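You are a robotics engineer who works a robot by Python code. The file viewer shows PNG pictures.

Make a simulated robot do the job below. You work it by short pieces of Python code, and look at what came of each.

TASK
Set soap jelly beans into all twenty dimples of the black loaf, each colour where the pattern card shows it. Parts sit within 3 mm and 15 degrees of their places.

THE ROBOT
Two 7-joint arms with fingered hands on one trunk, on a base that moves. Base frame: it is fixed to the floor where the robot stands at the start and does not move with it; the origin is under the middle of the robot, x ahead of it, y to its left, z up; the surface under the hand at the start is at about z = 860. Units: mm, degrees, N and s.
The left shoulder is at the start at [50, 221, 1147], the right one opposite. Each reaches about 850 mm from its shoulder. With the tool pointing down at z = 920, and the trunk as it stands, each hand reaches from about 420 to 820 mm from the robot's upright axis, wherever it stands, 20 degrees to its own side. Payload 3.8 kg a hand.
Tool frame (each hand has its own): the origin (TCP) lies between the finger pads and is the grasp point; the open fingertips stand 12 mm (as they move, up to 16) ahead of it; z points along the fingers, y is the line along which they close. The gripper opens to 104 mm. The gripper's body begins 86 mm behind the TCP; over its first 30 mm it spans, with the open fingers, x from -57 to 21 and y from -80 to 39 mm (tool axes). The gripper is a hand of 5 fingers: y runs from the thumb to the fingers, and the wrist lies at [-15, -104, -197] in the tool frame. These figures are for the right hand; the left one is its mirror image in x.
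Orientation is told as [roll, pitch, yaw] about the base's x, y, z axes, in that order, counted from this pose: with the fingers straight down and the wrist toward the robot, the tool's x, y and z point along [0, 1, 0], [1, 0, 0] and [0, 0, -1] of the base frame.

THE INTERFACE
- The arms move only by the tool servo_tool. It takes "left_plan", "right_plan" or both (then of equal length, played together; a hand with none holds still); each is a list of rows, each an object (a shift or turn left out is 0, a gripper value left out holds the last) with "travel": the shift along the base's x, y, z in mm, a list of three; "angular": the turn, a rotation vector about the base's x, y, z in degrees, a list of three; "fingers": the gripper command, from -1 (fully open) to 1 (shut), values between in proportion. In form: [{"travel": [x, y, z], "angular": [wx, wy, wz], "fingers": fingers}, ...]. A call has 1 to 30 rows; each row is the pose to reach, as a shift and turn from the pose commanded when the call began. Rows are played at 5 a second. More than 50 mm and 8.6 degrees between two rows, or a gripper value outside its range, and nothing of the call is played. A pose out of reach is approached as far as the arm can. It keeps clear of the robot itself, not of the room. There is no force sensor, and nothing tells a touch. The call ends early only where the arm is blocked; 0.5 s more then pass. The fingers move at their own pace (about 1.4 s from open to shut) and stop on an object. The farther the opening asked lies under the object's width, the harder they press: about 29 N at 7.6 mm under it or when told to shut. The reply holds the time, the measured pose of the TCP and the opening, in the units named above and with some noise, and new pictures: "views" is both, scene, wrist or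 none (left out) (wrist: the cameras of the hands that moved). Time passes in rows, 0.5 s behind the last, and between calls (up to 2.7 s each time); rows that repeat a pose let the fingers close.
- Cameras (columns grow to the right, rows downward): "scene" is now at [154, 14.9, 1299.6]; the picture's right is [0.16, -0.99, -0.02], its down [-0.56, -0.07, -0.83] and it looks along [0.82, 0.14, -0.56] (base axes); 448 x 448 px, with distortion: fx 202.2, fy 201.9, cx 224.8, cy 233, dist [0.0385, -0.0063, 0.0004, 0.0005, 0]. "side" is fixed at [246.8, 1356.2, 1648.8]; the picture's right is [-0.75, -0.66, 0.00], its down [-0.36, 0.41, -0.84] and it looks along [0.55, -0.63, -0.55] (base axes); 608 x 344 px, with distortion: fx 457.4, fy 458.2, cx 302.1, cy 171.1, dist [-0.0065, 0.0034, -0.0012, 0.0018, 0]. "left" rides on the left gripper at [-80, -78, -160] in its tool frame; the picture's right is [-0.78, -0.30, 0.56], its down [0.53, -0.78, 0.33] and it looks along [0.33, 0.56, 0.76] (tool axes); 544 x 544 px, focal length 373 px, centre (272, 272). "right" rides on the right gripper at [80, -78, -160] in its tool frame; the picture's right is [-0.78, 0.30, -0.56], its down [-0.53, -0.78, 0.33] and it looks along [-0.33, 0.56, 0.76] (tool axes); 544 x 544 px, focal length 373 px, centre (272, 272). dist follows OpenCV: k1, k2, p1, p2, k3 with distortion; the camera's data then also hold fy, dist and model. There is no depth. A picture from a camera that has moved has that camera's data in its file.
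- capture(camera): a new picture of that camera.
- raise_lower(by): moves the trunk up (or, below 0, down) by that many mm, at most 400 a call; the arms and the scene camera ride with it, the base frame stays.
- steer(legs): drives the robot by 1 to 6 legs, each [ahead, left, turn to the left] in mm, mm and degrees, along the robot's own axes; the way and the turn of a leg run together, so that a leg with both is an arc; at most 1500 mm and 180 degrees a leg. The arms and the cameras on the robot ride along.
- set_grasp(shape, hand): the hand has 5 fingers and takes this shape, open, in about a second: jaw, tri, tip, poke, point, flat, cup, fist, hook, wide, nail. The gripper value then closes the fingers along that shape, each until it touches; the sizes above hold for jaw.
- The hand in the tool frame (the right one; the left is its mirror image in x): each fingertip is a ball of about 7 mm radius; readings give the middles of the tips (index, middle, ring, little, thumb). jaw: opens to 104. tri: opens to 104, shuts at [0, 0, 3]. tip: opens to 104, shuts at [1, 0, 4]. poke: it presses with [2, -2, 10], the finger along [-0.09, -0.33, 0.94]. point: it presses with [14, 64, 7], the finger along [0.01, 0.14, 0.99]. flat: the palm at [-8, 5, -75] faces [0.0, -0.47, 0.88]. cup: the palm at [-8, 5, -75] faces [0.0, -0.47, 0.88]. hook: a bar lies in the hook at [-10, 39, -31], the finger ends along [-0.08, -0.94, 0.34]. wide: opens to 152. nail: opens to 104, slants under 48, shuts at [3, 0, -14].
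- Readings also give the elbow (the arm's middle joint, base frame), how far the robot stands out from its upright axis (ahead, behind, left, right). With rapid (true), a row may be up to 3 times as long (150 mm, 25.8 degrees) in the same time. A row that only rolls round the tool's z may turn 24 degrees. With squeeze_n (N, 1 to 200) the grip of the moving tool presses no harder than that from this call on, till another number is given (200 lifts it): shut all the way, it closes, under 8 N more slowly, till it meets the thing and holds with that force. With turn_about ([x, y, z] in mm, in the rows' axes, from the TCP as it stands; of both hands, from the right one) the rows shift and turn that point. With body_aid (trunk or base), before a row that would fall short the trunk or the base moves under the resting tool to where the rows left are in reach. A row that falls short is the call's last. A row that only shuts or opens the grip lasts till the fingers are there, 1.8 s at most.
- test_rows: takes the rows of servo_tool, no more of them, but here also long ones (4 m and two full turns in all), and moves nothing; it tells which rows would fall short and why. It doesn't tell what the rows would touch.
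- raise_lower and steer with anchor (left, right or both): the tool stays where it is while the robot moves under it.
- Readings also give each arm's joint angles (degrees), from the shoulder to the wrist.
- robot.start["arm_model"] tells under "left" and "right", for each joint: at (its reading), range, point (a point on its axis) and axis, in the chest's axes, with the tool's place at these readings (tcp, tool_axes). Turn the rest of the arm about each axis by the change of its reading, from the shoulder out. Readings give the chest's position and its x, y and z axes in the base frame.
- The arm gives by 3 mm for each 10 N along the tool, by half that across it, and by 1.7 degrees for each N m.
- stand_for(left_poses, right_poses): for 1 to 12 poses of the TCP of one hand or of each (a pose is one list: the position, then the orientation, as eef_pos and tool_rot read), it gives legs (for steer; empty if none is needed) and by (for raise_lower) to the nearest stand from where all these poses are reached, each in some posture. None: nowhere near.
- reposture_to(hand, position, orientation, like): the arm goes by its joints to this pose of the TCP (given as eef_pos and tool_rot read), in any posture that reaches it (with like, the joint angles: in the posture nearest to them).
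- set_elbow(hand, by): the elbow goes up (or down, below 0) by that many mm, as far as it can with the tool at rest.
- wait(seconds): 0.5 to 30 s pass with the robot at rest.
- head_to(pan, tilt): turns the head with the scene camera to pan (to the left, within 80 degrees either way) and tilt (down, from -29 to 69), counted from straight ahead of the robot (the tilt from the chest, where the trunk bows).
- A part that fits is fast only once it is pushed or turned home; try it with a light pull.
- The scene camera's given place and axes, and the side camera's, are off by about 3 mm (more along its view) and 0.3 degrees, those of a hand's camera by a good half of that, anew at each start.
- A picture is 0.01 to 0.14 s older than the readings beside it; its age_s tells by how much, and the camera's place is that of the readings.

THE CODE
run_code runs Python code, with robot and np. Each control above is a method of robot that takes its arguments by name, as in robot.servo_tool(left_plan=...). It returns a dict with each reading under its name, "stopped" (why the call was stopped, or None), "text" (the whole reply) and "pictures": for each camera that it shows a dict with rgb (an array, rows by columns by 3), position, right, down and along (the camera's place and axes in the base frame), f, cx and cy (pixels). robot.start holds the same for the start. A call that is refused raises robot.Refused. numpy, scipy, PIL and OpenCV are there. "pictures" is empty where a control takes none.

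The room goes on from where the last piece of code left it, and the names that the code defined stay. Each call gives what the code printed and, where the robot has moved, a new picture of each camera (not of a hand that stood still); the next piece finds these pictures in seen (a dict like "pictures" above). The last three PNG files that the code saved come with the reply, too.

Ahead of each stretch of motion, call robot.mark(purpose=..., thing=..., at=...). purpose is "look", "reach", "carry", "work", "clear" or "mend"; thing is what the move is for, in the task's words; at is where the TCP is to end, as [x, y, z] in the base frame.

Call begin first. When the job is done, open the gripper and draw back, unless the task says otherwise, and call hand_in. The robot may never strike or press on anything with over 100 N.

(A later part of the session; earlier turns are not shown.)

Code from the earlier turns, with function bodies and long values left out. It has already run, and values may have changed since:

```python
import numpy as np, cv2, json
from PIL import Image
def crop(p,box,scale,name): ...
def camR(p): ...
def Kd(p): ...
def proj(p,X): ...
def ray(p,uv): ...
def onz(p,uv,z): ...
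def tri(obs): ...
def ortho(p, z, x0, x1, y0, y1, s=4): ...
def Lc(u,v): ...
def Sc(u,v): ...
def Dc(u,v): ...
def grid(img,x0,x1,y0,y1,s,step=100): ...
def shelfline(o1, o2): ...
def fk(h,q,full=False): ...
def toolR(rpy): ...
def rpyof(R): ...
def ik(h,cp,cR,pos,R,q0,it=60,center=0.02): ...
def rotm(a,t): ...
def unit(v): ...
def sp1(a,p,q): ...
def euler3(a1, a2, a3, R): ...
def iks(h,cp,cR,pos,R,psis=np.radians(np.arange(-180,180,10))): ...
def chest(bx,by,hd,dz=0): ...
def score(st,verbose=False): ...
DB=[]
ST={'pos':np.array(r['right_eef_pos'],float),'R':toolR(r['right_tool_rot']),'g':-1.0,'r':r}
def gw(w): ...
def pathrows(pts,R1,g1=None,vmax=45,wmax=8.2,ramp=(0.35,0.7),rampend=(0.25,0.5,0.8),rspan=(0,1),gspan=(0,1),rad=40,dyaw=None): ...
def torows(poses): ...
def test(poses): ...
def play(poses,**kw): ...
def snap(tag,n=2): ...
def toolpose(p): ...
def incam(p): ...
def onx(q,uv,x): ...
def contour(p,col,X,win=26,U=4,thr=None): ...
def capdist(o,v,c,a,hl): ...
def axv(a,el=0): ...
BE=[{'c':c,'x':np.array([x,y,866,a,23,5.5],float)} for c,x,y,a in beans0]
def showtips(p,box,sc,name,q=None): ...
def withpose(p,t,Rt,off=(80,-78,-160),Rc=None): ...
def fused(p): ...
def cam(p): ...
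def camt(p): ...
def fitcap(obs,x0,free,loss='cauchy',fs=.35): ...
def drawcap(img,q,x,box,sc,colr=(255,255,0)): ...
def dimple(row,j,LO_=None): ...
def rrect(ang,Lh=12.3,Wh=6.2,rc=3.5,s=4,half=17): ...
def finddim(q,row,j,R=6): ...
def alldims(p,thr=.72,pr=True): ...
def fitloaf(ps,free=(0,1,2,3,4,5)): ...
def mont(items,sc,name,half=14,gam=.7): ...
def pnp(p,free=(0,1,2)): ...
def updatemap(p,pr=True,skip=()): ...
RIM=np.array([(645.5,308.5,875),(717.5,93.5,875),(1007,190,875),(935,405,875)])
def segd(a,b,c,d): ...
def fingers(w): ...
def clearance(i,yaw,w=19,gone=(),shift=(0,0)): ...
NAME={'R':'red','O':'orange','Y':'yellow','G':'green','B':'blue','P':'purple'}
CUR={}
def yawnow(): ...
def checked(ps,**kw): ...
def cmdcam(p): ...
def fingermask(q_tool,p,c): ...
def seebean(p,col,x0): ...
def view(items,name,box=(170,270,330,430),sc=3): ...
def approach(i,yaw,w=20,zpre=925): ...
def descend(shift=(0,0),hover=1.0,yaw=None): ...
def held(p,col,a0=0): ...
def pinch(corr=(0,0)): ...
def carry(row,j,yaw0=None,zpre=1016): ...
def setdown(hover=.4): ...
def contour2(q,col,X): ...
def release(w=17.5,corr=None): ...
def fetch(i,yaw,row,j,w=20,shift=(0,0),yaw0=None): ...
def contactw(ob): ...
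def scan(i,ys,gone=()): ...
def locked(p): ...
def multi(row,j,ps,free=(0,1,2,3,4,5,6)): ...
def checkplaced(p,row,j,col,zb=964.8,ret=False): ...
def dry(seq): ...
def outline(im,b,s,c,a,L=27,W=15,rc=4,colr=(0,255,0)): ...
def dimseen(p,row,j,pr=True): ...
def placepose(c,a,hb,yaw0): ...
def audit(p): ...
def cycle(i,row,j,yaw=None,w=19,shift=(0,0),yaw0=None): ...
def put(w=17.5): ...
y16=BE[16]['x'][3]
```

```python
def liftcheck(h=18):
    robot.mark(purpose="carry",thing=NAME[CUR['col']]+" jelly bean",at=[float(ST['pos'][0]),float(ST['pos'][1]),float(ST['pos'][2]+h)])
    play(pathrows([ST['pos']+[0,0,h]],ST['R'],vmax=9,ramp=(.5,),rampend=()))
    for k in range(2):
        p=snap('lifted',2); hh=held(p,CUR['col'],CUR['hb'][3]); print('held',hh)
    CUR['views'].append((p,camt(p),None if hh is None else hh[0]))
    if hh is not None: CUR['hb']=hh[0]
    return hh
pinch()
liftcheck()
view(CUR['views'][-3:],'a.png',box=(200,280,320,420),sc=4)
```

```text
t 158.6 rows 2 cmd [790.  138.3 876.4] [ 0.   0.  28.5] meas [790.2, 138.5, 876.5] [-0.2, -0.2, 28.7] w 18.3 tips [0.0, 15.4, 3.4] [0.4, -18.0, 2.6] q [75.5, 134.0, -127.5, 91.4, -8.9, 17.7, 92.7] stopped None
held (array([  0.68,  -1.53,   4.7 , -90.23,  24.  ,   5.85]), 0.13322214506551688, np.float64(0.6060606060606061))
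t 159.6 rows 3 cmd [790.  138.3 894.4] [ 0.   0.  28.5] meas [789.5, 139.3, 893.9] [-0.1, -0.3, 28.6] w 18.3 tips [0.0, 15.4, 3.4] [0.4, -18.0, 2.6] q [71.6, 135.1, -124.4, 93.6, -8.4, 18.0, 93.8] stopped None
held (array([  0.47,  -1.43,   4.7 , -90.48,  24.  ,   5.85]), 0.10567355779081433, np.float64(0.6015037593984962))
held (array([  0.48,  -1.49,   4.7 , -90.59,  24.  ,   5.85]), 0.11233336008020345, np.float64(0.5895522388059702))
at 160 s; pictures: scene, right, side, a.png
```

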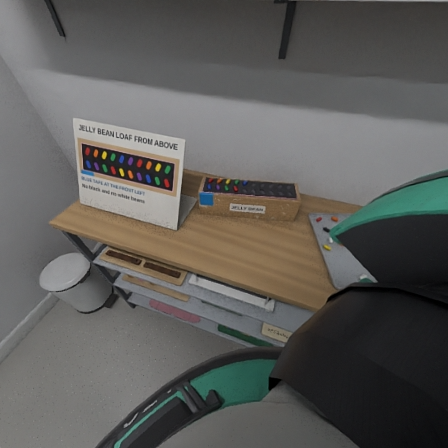

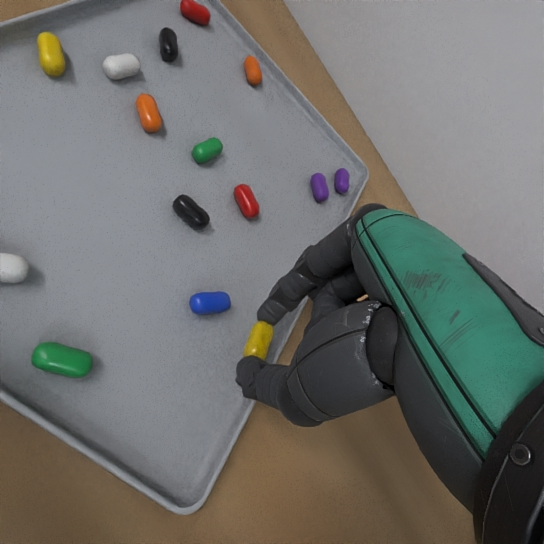

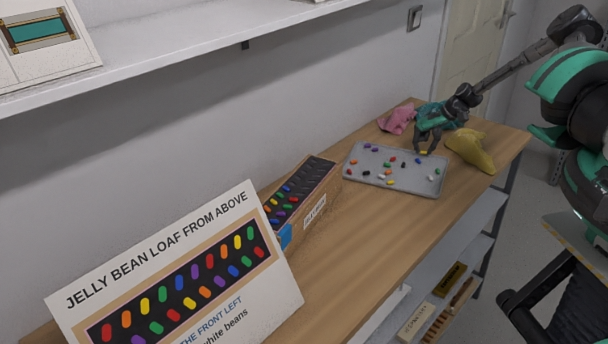

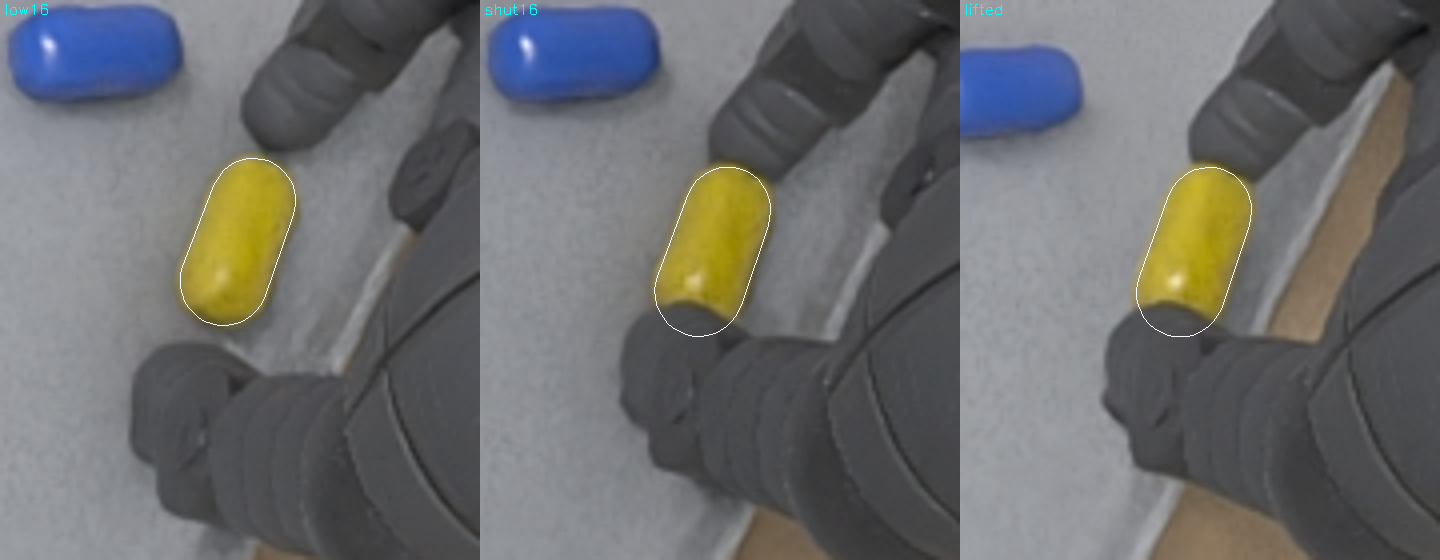

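```python
ok=carry('f',4,yaw0=33.4); audit(CUR['over'])
view(CUR['views'][-1:],'a.png',box=(100,170,370,500))
if ok and abs(abs(CUR['hb'][3])-90)<12: put(w=28)
```

```text
t 163.4 rows 16 cmd [ 873.3  652.  1016. ] [ 0.   0.  32.8] meas [872.6, 652.6, 1015.9] [-0.1, 0.1, 32.6] w 18.3 tips [0.0, 15.4, 3.4] [0.4, -18.0, 2.6] q [-36.2, 146.7, -10.6, 99.8, 73.1, -10.3, 89.5] stopped None
held (array([ -0.03,  -1.09,   4.7 , -88.68,  24.  ,   5.85]), 0.1283249095996739, np.float64(0.6106870229007634))
audit b1(1.2,0.6,-6) b2(0.9,0.1,-3) b3(1.6,0.1,2) f1(1.5,-0.0,3) f2(1.2,0.4,1) f3(1.5,-0.9,3)
  f4 [ 0.1 -0.2]  f6 [-0.2 -0.1]  f7 [0.3 0. ]  shift [ 0.12 -0.2 ]
t 164.8 rows 5 cmd [871.2 653.1 977.1] [ 0.   0.  34.7] meas [870.9, 655.0, 977.0] [-0.2, 0.1, 34.6] w 18.3 tips [0.0, 15.4, 3.4] [0.4, -18.0, 2.6] q [-41.6, 133.9, -0.6, 97.8, 61.8, -18.1, 88.0] stopped None
  f7 [-0.2 -0.3]  shift [-0.18 -0.29]
held (array([ -0.09,  -0.52,   4.7 , -90.42,  24.  ,   5.85]), 0.08730870039315564, np.float64(0.6015037593984962)) error along/across [ 0.89 -0.53] fused z 977.2
t 166.1 rows 1 cmd [871.2 653.1 977.1] [ 0.   0.  34.7] meas [870.9, 654.8, 976.9] [-0.2, 0.1, 34.6] w 27.6 tips [-0.9, 21.7, 4.4] [-1.1, -22.8, 2.4] q [-41.6, 133.9, -0.6, 97.8, 61.8, -18.1, 88.0] stopped None
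f4 along 1.3 across -1.6 angle 1.6 (L 24.2 r 5.8 fit 0.14, 1 dimples)
at 166 s; pictures: scene, right, side, a.png, b.png
```

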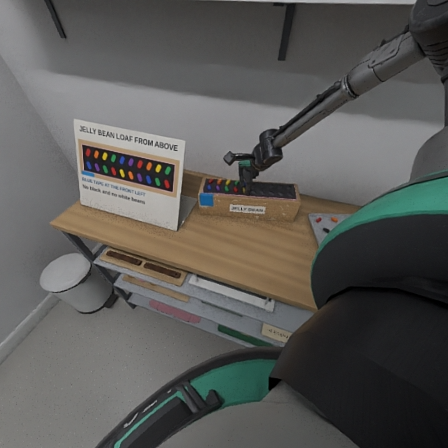

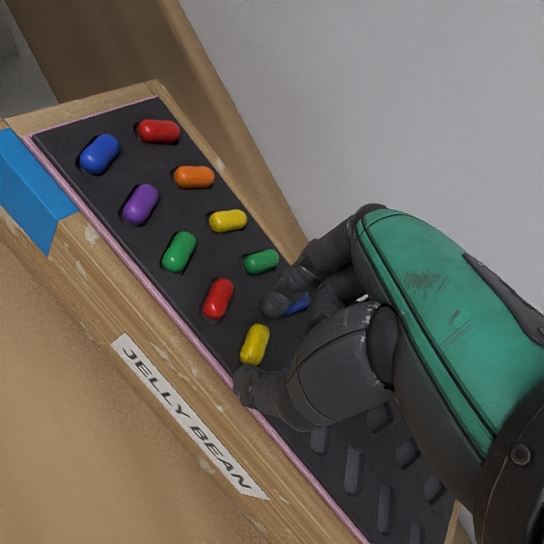

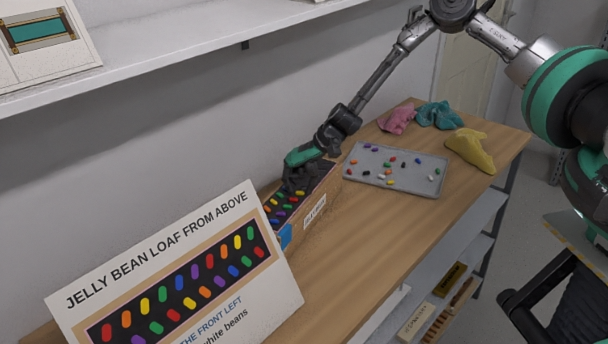

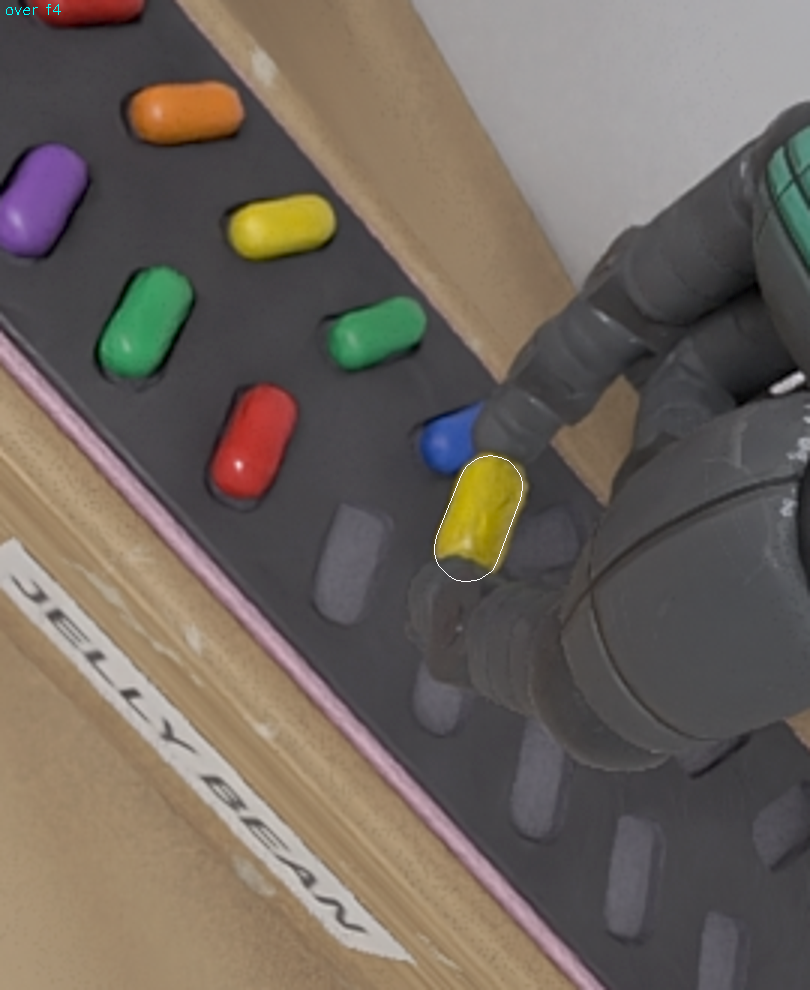

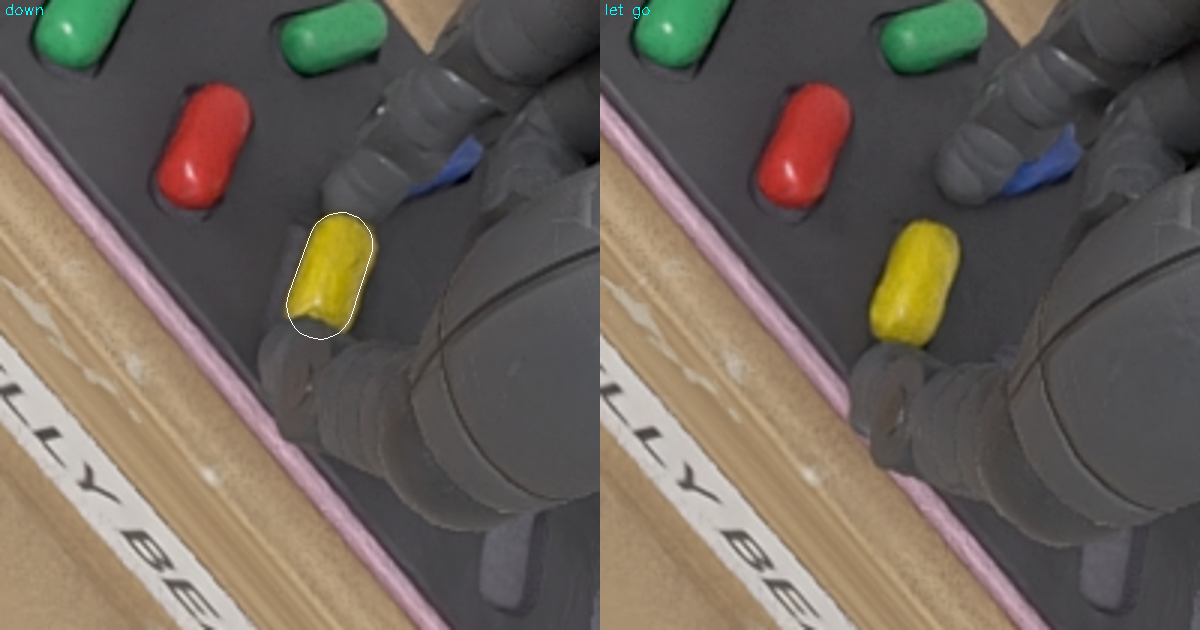

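```python
scan(1,range(-60,90,10)); scan(0,range(-60,140,10),gone=(1,))
pp=[p for p in DB if p['tag']=='pre2'][0]
b=(890,1020,160,340)
im=grid(ortho(cam(pp),876,*b,s=5),*b,5,20)
for k in range(4):
    a_,b_=RIM[k],RIM[(k+1)%4]; cv2.line(im,(int((b[3]-a_[1])*5),int((b[1]-a_[0])*5)),(int((b[3]-b_[1])*5),int((b[1]-b_[0])*5)),(255,0,0),1)
Image.fromarray(im).save('a.png')
pp=[p for p in DB if p['tag']=='pre16'][0]
im=grid(ortho(cam(pp),876,*b,s=5),*b,5,20)
for k in range(4):
    a_,b_=RIM[k],RIM[(k+1)%4]; cv2.line(im,(int((b[3]-a_[1])*5),int((b[1]-a_[0])*5)),(int((b[3]-b_[1])*5),int((b[1]-b_[0])*5)),(255,0,0),1)
Image.fromarray(im).save('b.png')
```

```text
1 [931.33 200.92  62.96]
  yaw -60 oblique -32 w 23.0: idx 3.0(rim) 7.7(0), thb 29.9(0) 42.8(rim)
  yaw -50 oblique -22 w 20.7: idx 4.7(0) 4.9(rim), thb 30.2(0) 40.8(rim)
  yaw -40 oblique -12 w 19.2: idx 1.9(0) 7.0(rim), thb 30.5(0) 38.7(rim)
  yaw -30 oblique -2 w 18.5: idx -0.5(0) 9.5(rim), thb 30.8(0) 36.6(rim)
  yaw -20 oblique 7 w 18.7: idx -2.1(0) 12.2(rim), thb 31.2(0) 34.5(rim)
  yaw -10 oblique 17 w 19.7: idx -2.4(0) 15.3(rim), thb 31.7(0) 32.2(rim)
  yaw 0 oblique 27 w 21.7: idx -1.4(0) 18.8(rim), thb 29.7(rim) 32.3(0)
  yaw 10 oblique 37 w 23.9: idx 0.7(0) 22.6(rim), thb 26.6(rim) 32.7(0)
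  yaw 20 oblique 47 w 26.0: idx 3.5(0) 26.4(rim), thb 23.1(rim) 32.6(0)
  yaw 30 oblique 57 w 27.7: idx 6.9(0) 29.9(rim), thb 18.7(rim) 32.0(0)
  yaw 40 oblique 67 w 29.1: idx 10.6(0) 31.2(rim), thb 13.9(rim) 30.7(0)
  yaw 50 oblique 77 w 30.1: idx 14.3(0) 33.3(rim), thb 9.3(rim) 28.9(0)
  yaw 60 oblique 87 w 30.5: idx 18.0(0) 36.4(rim), thb 5.4(rim) 26.5(0)
  yaw 70 oblique -82 w 30.4: idx 21.5(0) 40.5(rim), thb 2.3(rim) 23.6(0)
  yaw 80 oblique -72 w 29.7: idx 24.5(0) 44.6(rim), thb 0.2(rim) 20.3(0)
0 [963.18 197.57  43.08]
  yaw -60 oblique -13 w 19.2: idx -5.8(rim) 26.6(rim), thb 27.7(rim) 32.1(rim)
  yaw -50 oblique -3 w 18.5: idx -4.8(rim) 22.8(rim), thb 26.5(rim) 34.9(rim)
  yaw -40 oblique 6 w 18.7: idx -3.6(rim) 19.0(rim), thb 25.2(rim) 37.6(rim)
  yaw -30 oblique 16 w 19.7: idx -2.2(rim) 15.3(rim), thb 23.8(rim) 40.4(rim)
  yaw -20 oblique 26 w 21.6: idx -0.4(rim) 11.8(rim), thb 22.2(rim) 43.3(rim)
  yaw -10 oblique 36 w 23.9: idx 2.1(rim) 8.8(rim), thb 20.0(rim) 46.1(rim)
  yaw 0 oblique 46 w 25.9: idx 5.3(rim) 6.4(rim), thb 17.1(rim) 48.4(rim)
  yaw 10 oblique 56 w 27.7: idx 4.8(rim) 9.2(rim), thb 13.7(rim) 50.2(rim)
  yaw 20 oblique 66 w 29.1: idx 4.0(rim) 13.2(rim), thb 9.8(rim) 51.1(rim)
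  yaw 30 oblique 76 w 30.0: idx 4.1(rim) 17.0(rim), thb 5.4(rim) 51.1(rim)
  yaw 40 oblique 86 w 30.5: idx 5.1(rim) 20.6(rim), thb 1.0(rim) 50.2(rim)
  yaw 50 oblique -83 w 30.4: idx 7.1(rim) 24.0(rim), thb -2.9(rim) 48.3(rim)
  yaw 60 oblique -73 w 29.7: idx 10.0(rim) 26.8(rim), thb -6.1(rim) 45.7(rim)
  yaw 70 oblique -63 w 28.6: idx 13.8(rim) 28.9(rim), thb -8.3(rim) 42.5(rim)
  yaw 80 oblique -53 w 27.1: idx 18.2(rim) 30.2(rim), thb -9.5(rim) 38.8(rim)
  yaw 90 oblique -43 w 25.2: idx 22.9(rim) 30.7(rim), thb -10.0(rim) 35.1(rim)
  yaw 100 oblique -33 w 23.0: idx 27.4(rim) 30.4(rim), thb -9.8(rim) 31.5(rim)
  yaw 110 oblique -23 w 20.8: idx 29.5(rim) 31.1(rim), thb -9.3(rim) 28.0(rim)
  yaw 120 oblique -13 w 19.2: idx 28.4(rim) 33.9(rim), thb -8.4(rim) 24.4(rim)
  yaw 130 oblique -3 w 18.5: idx 27.3(rim) 36.5(rim), thb -7.4(rim) 20.6(rim)
at 166 s; pictures: a.png, b.png
```

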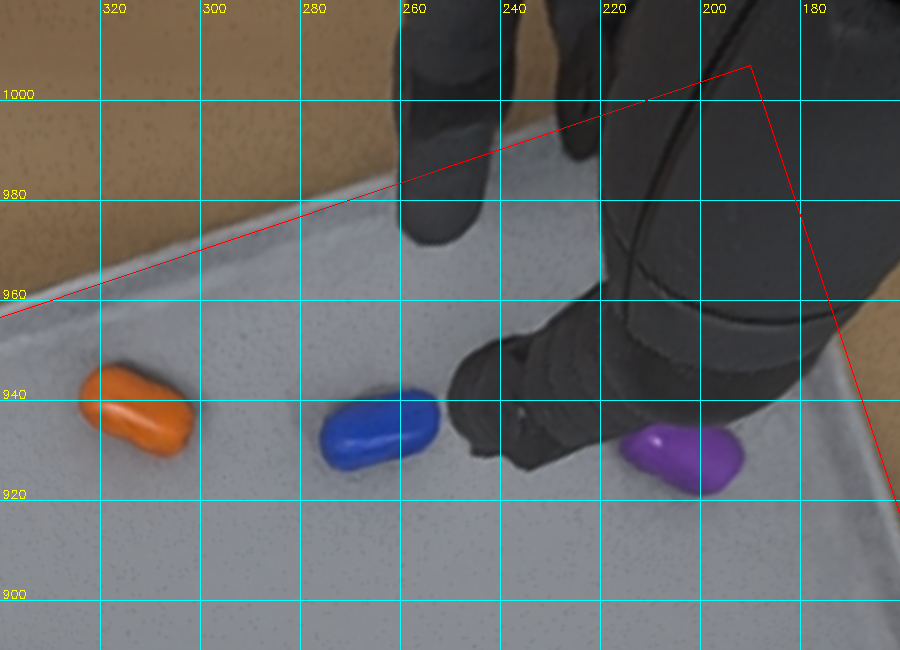

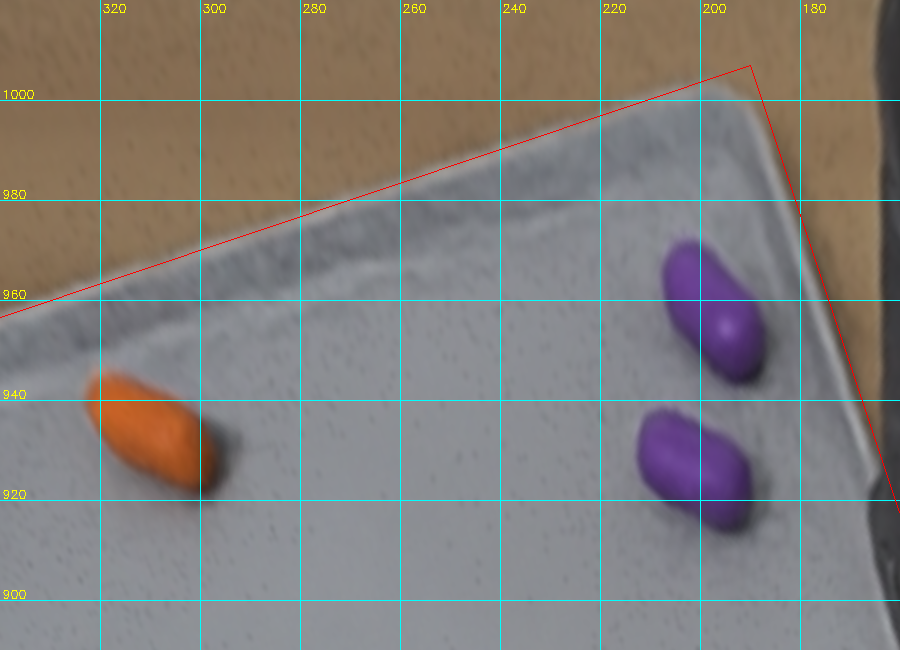

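```python
RIM=np.array([(645.5,308.5,875),(717.5,93.5,875),(1007,191.5,875),(935.5,405,875)])
x=approach(1,BE[1]['x'][3]-4,30)
print(clearance(1,x[3]-4,30))
off=descend()
if abs(off[0])<1.5 and abs(off[1])<2.2:
    pinch(corr=(off[0] if abs(off[0])>.5 else 0,0))
view(CUR['views'],'a.png',box=(180,260,320,440))
```

```text
t 169.3 rows 14 cmd [931.3 200.9 925. ] [ 0.  0. 59.] meas [930.2, 201.5, 923.7] [0.1, -0.2, 58.8] w 28.0 tips [-0.9, 21.7, 4.4] [-0.3, -22.6, 3.3] q [104.7, 109.9, -129.7, 51.8, 145.4, -55.4, -84.7] stopped None
bean [932.03 199.68  62.87] (0.11, np.float64(1.0)) map [931.5  200.44  62.91] dz -0.25
idx 17.1(0) 36.6(rim), thb 4.6(rim) 26.6(0)
t 170.7 rows 5 cmd [932.5 199.7 877.5] [ 0.   0.  58.9] meas [932.6, 200.4, 876.9] [0.1, -0.1, 58.7] w 28.0 tips [-0.9, 21.7, 4.4] [-0.3, -22.6, 3.3] q [134.1, 112.8, -146.5, 42.4, 132.2, -58.8, -85.9] stopped None
in tool frame [ 0.61 -0.07] angle 4.0 (0.16, np.float64(0.9)) dz -0.13
t 171.6 rows 2 cmd [932.  200.  876.5] [ 0.   0.  58.9] meas [932.0, 201.8, 877.3] [0.0, -0.3, 58.7] w 17.3 tips [0.2, 17.1, 5.1] [0.8, -19.3, 2.9] q [134.0, 112.9, -146.5, 42.6, 132.2, -58.7, -86.0] stopped None
held (array([ 0.11, -1.03,  4.7 , 85.77, 24.  ,  5.85]), 0.09548123482624149, np.float64(0.6791044776119403))
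at 172 s; pictures: scene, right, side, a.png
```

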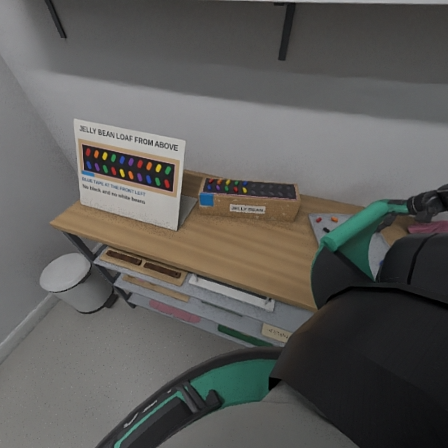

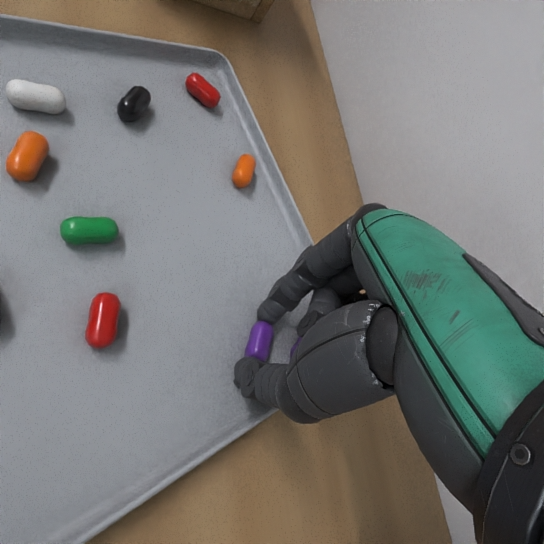

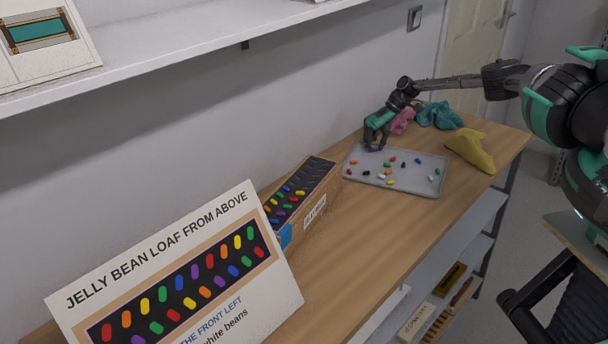

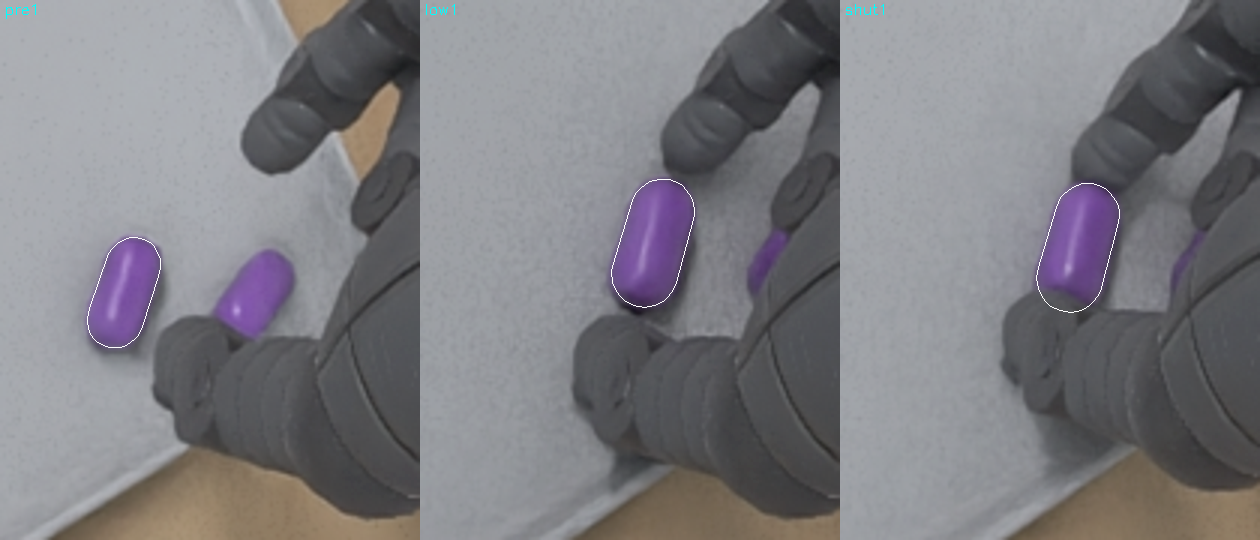

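```python
ok=carry('b',5,yaw0=-7); audit(CUR['over'])
view(CUR['views'][-1:],'a.png',box=(60,170,370,520))
if ok and abs(abs(CUR['hb'][3])-90)<14: put(w=28)
```

```text
t 175.2 rows 15 cmd [ 918.7  629.3 1016. ] [  0.    0.  -10.8] meas [919.0, 630.0, 1015.5] [-0.2, -0.4, -10.7] w 17.6 tips [0.3, 16.7, 4.2] [0.2, -18.6, 3.3] q [84.9, 69.4, -92.9, 88.0, 50.0, -79.2, 90.9] stopped None
held (array([-0.58, -1.98,  4.7 , 83.75, 24.  ,  5.85]), 0.1612168346357894, np.float64(0.6521739130434783))
audit b2(-0.5,-0.9,-1) b3(0.2,-0.7,4) f2(-0.7,0.7,1) f3(-0.5,-0.6,1) b4(0.7,-0.7,1) f4(-1.1,-1.1,1)
  b5 [ 1.  -0.1]  f5 [ 0.7 -0.1]  f6 [0.7 0.3]  shift [ 0.95 -0.09]
t 176.6 rows 5 cmd [919.4 630.3 977.3] [  0.    0.  -12.9] meas [919.2, 631.0, 976.3] [-0.2, -0.2, -12.7] w 17.6 tips [0.3, 16.7, 4.2] [0.2, -18.6, 3.3] q [83.1, 67.0, -96.7, 84.9, 49.3, -75.9, 95.7] stopped None
  shift [0. 0.]
held (array([-0.44, -1.11,  4.7 , 80.65, 24.  ,  5.85]), 0.24141123446051171, np.float64(0.6642857142857143)) error along/across [ 0.83 -0.35] fused z 977.2
t 177.7 rows 1 cmd [919.4 630.3 977.3] [  0.    0.  -12.9] meas [919.1, 631.0, 976.2] [-0.2, -0.2, -12.7] w 26.4 tips [-0.7, 21.5, 5.1] [0.0, -23.6, 3.0] q [83.1, 67.0, -96.7, 84.9, 49.3, -75.9, 95.6] stopped None
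b5 along 0.8 across -1.2 angle -3.3 (L 24.5 r 6.2 fit 0.15, 0 dimples)
at 178 s; pictures: scene, right, side, a.png, b.png
```

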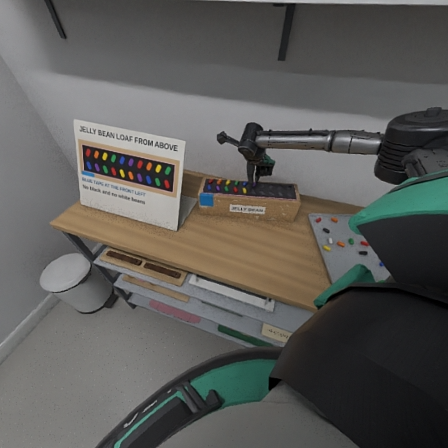

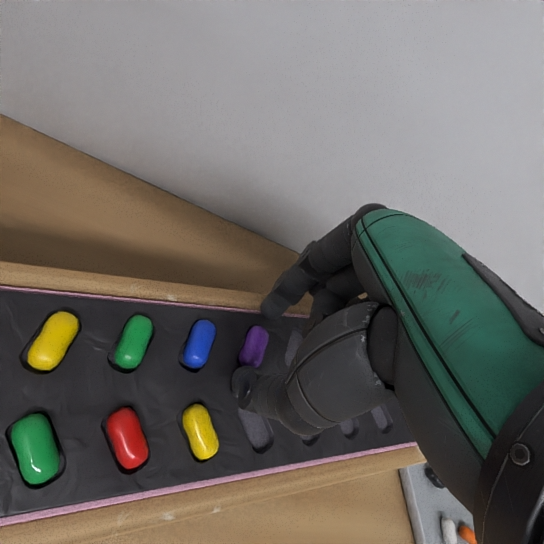

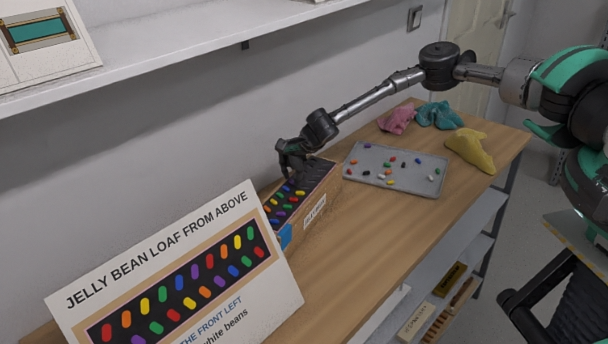

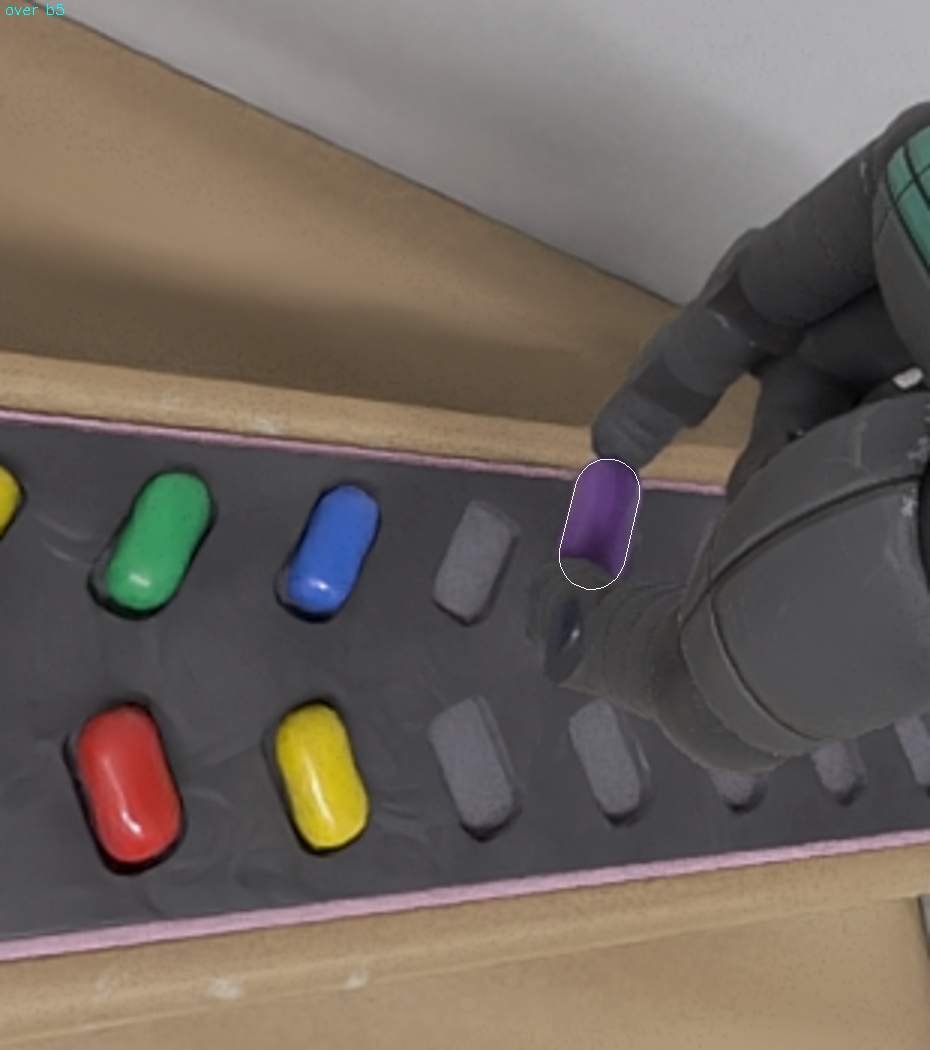

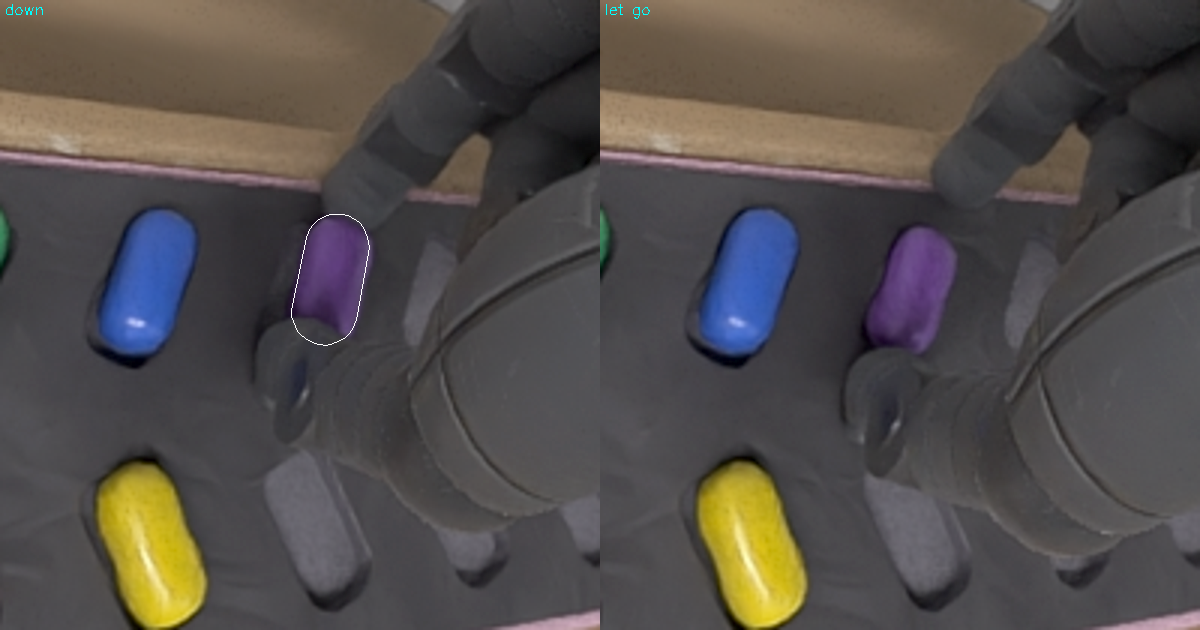

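```python
cycle(8,'b',6,yaw=BE[8]['x'][3]-90)
```

```text
8 [853.71 214.92  80.48] idx 35.7(9) 46.1(bw), thb 6.5(bw) 24.3(9)
t 180.7 rows 13 cmd [853.7 214.9 925. ] [ 0.   0.  -9.5] meas [852.8, 215.7, 923.4] [0.0, 0.2, -9.5] w 21.4 tips [0.9, 16.2, 3.2] [-0.3, -16.8, 2.7] q [81.3, 131.2, -114.5, 107.7, 44.4, -34.8, 70.7] stopped None
bean [855.21 215.41  80.7 ] (0.09, np.float64(0.92)) map [854.16 215.33  80.57] dz -0.12
t 182.0 rows 5 cmd [855.4 215.  877.4] [ 0.   0.  -9.3] meas [854.7, 215.5, 877.1] [0.0, 0.1, -9.5] w 21.4 tips [0.9, 16.2, 3.2] [-0.3, -16.8, 2.7] q [87.4, 126.8, -124.6, 102.1, 36.1, -31.7, 77.6] stopped None
in tool frame [ 0.09 -0.42] angle 90.2 (0.1, np.float64(0.83)) dz -0.54
t 183.3 rows 2 cmd [855.4 215.  876.4] [ 0.   0.  -9.3] meas [854.8, 215.4, 876.8] [0.0, 0.1, -9.5] w 11.1 tips [0.7, 11.5, 4.0] [0.4, -12.1, 2.8] q [87.5, 126.8, -124.7, 102.0, 36.0, -31.8, 77.7] stopped None
held (array([ 0.45, -1.18,  4.7 ,  0.67, 24.  ,  5.85]), 0.12538123500347886, np.float64(0.5461538461538461))
t 187.0 rows 16 cmd [ 926.2  599.9 1016. ] [ 0.   0.  83.4] meas [925.7, 601.2, 1015.2] [-0.1, 0.1, 83.4] w 11.0 tips [0.7, 11.5, 4.0] [0.0, -12.1, 1.5] q [73.3, 79.0, -79.6, 70.0, 116.5, -54.2, -48.9] stopped None
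held (array([ 0.64, -0.93,  4.7 , -1.7 , 24.  ,  5.85]), 0.14031773888381416, np.float64(0.5))
audit b2(-0.8,1.3,-2) b3(-0.4,1.4,3) f2(0.6,2.0,2) f3(0.9,1.3,2) b4(0.0,1.2,-3) f4(-0.2,1.0,2) b5(-1.0,0.4,-6)
  b6 [ 0.9 -0.8]  b7 [ 1.1 -1.1]  b8 [ 1.5 -1.2]  f5 [ 0.4 -0.7]  f6 [ 0.8 -0.9]  f7 [ 1.  -0.9]  f8 [ 1.  -0.9]  shift [ 0.91 -0.89]
t 188.4 rows 5 cmd [926.  599.3 977.5] [ 0.   0.  82.9] meas [925.8, 599.5, 977.9] [-0.2, 0.0, 82.9] w 11.0 tips [0.7, 11.5, 4.0] [0.0, -12.1, 1.5] q [68.8, 77.3, -80.1, 67.8, 119.2, -49.6, -52.0] stopped None
  b8 [ 0.8 -1.2]  f5 [ 0.2 -0.5]  f6 [ 0.5 -0.8]  f7 [ 0.7 -0.9]  f8 [ 0.8 -1.1]  shift [ 0.57 -0.86]
held (array([ 0.71, -0.75,  4.7 , -2.14, 24.  ,  5.85]), 0.16945464583016712, np.float64(0.5036496350364964)) error along/across [0.67 0.19] fused z 977.9
t 189.7 rows 1 cmd [926.  599.3 977.5] [ 0.   0.  82.9] meas [925.8, 599.5, 977.9] [-0.2, 0.0, 82.9] w 17.0 tips [-0.5, 16.1, 3.8] [0.1, -16.1, 2.9] q [68.8, 77.3, -80.1, 67.8, 119.2, -49.6, -52.0] stopped None
b6 along -1.6 across 0.7 angle -3.0 (L 24.4 r 6.2 fit 0.12, 5 dimples)
elbow [680.3, 289.6, 1251.7]
at 190 s; pictures: scene, right, side, a.png, b.png
```

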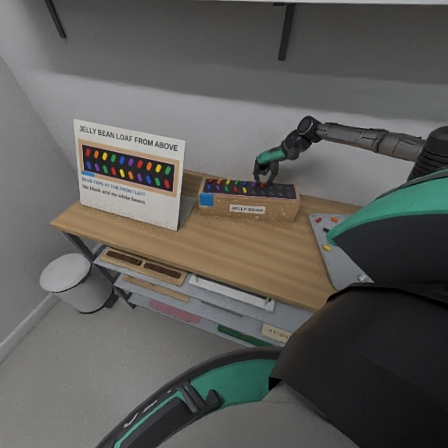

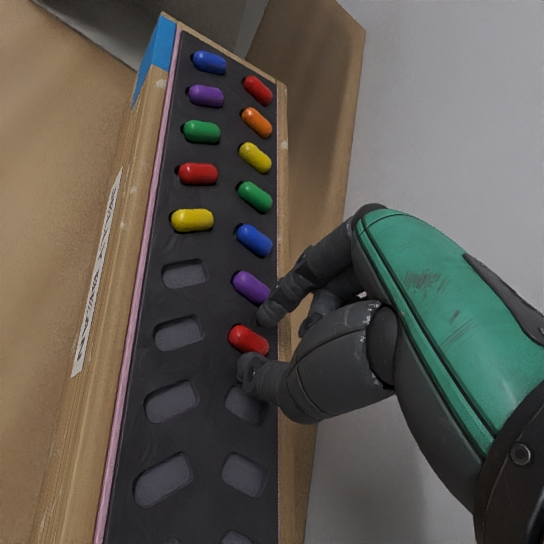

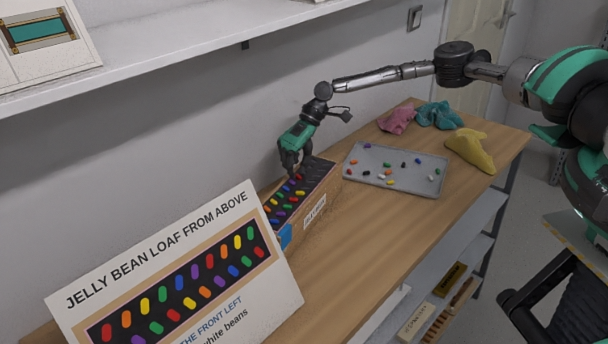

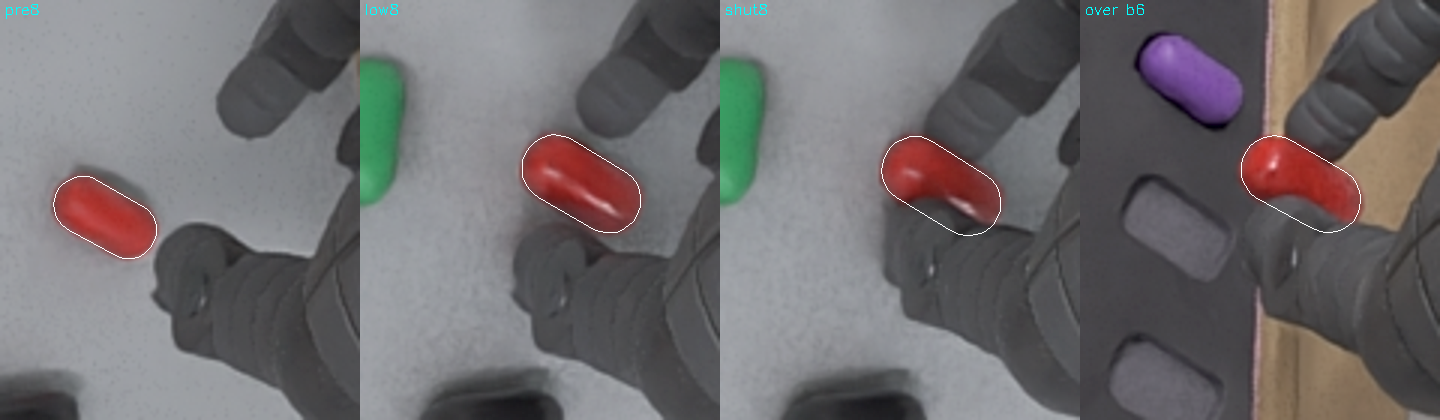

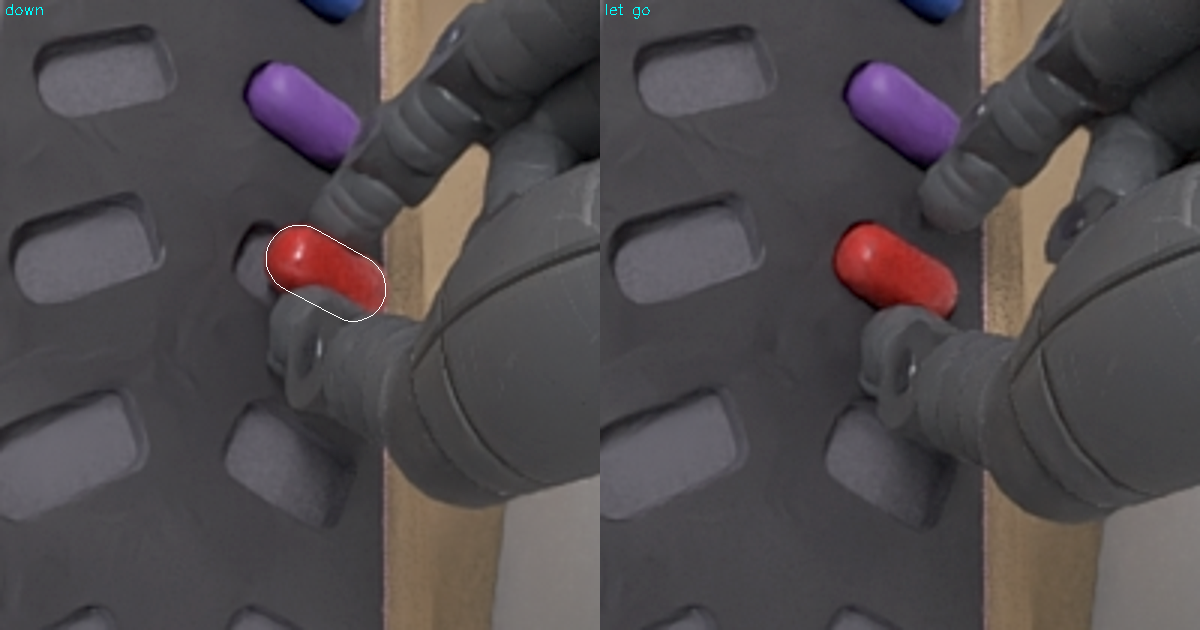

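```python
y10=BE[10]['x'][3]+90; bx=BE[10]['x']; c,a=dimple('f',5)
t=dry([((926,599,1015),83),((860,390,1015),130),((bx[0],bx[1],925),y10),((bx[0],bx[1],877),y10),((bx[0],bx[1],935),y10),((840,390,1022),150),((c[0],c[1],1016),123),((c[0],c[1],977),123)])
print(y10,t)
if t.startswith('every'): cycle(10,'f',5,yaw=y10)
```

```text
162.4184337560101 every row is in reach
10 [823.84 290.87  72.42] idx 18.7(bw) 23.8(11), thb 13.3(9) 26.1(bw)
t 192.9 rows 13 cmd [823.8 290.9 925. ] [  0.    0.  162.4] meas [824.1, 292.0, 924.4] [-0.3, -0.1, 162.6] w 19.1 tips [0.2, 16.7, 3.7] [-0.8, -18.2, 4.3] q [54.7, 95.3, -88.9, 63.6, 131.3, -91.6, -150.4] stopped None
bean [825.44 288.54  73.48] (0.1, np.float64(1.0)) map [824.37 290.33  72.83] dz 0.02
t 194.2 rows 5 cmd [825.3 289.  877.3] [  0.    0.  163.5] meas [825.7, 290.6, 875.8] [-0.2, -0.2, 163.3] w 19.4 tips [0.2, 16.7, 3.7] [-0.8, -18.2, 4.3] q [50.7, 88.5, -92.3, 56.0, 134.8, -88.0, -155.9] stopped None
in tool frame [ 0.48 -0.17] angle 88.4 (0.17, np.float64(0.95)) dz -0.56
t 195.7 rows 2 cmd [825.3 289.  876.3] [  0.    0.  163.5] meas [826.0, 289.4, 876.4] [-0.2, -0.2, 163.3] w 7.8 tips [0.6, 10.3, 4.1] [0.3, -13.3, 2.7] q [50.6, 88.5, -92.3, 55.9, 134.8, -88.0, -156.1] stopped None
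held (array([ 0.08, -1.91,  4.7 ,  4.15, 24.  ,  5.85]), 0.20263537005339494, np.float64(0.5038759689922481))
t 198.7 rows 13 cmd [ 878.3  622.6 1016. ] [  0.    0.  123.4] meas [878.3, 624.9, 1016.2] [0.1, 0.1, 123.3] w 5.4 tips [0.7, 9.3, 5.0] [0.3, -13.3, 2.7] q [70.7, 67.0, -69.6, 57.0, 119.5, -81.0, -84.0] stopped None
held (array([ 1.22, -1.34,  4.7 ,  3.63, 24.  ,  5.85]), 0.3457462777553926, np.float64(0.524822695035461))
audit b6(-1.5,0.2,-2)
  b7 [ 1.7 -2.1]  f6 [ 1.5 -2. ]  f7 [ 1.7 -2.2]  f8 [ 1.7 -2.1]  shift [ 1.59 -2.08]
t 200.0 rows 5 cmd [879.5 621.7 977.1] [  0.    0.  124.5] meas [879.8, 621.5, 977.4] [0.1, 0.0, 124.4] w 5.4 tips [0.7, 9.3, 5.0] [0.3, -13.3, 2.7] q [66.7, 64.3, -69.3, 52.7, 120.3, -79.4, -89.3] stopped None
  b7 [ 0.7 -1. ]  f6 [ 1.  -0.9]  f7 [ 1.1 -0.9]  f8 [ 1.2 -1.1]  shift [ 1.   -0.95]
held (array([ 0.81, -1.74,  4.7 ,  0.56, 24.  ,  5.85]), 0.17894943480744763, np.float64(0.5)) error along/across [ 0.69 -1.64] fused z 977.2
t 201.5 rows 1 cmd [879.5 621.7 977.1] [  0.    0.  124.5] meas [879.8, 621.5, 977.3] [0.1, 0.0, 124.4] w 17.6 tips [0.4, 16.2, 4.2] [-0.8, -17.6, 2.9] q [66.7, 64.4, -69.3, 52.8, 120.2, -79.3, -89.2] stopped None
f5 along 0.4 across 0.7 angle 3.5 (L 24.4 r 6.1 fit 0.13, 4 dimples)
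elbow [687.3, 351.9, 1223.7]
at 202 s; pictures: scene, right, side, a.png, b.png
```

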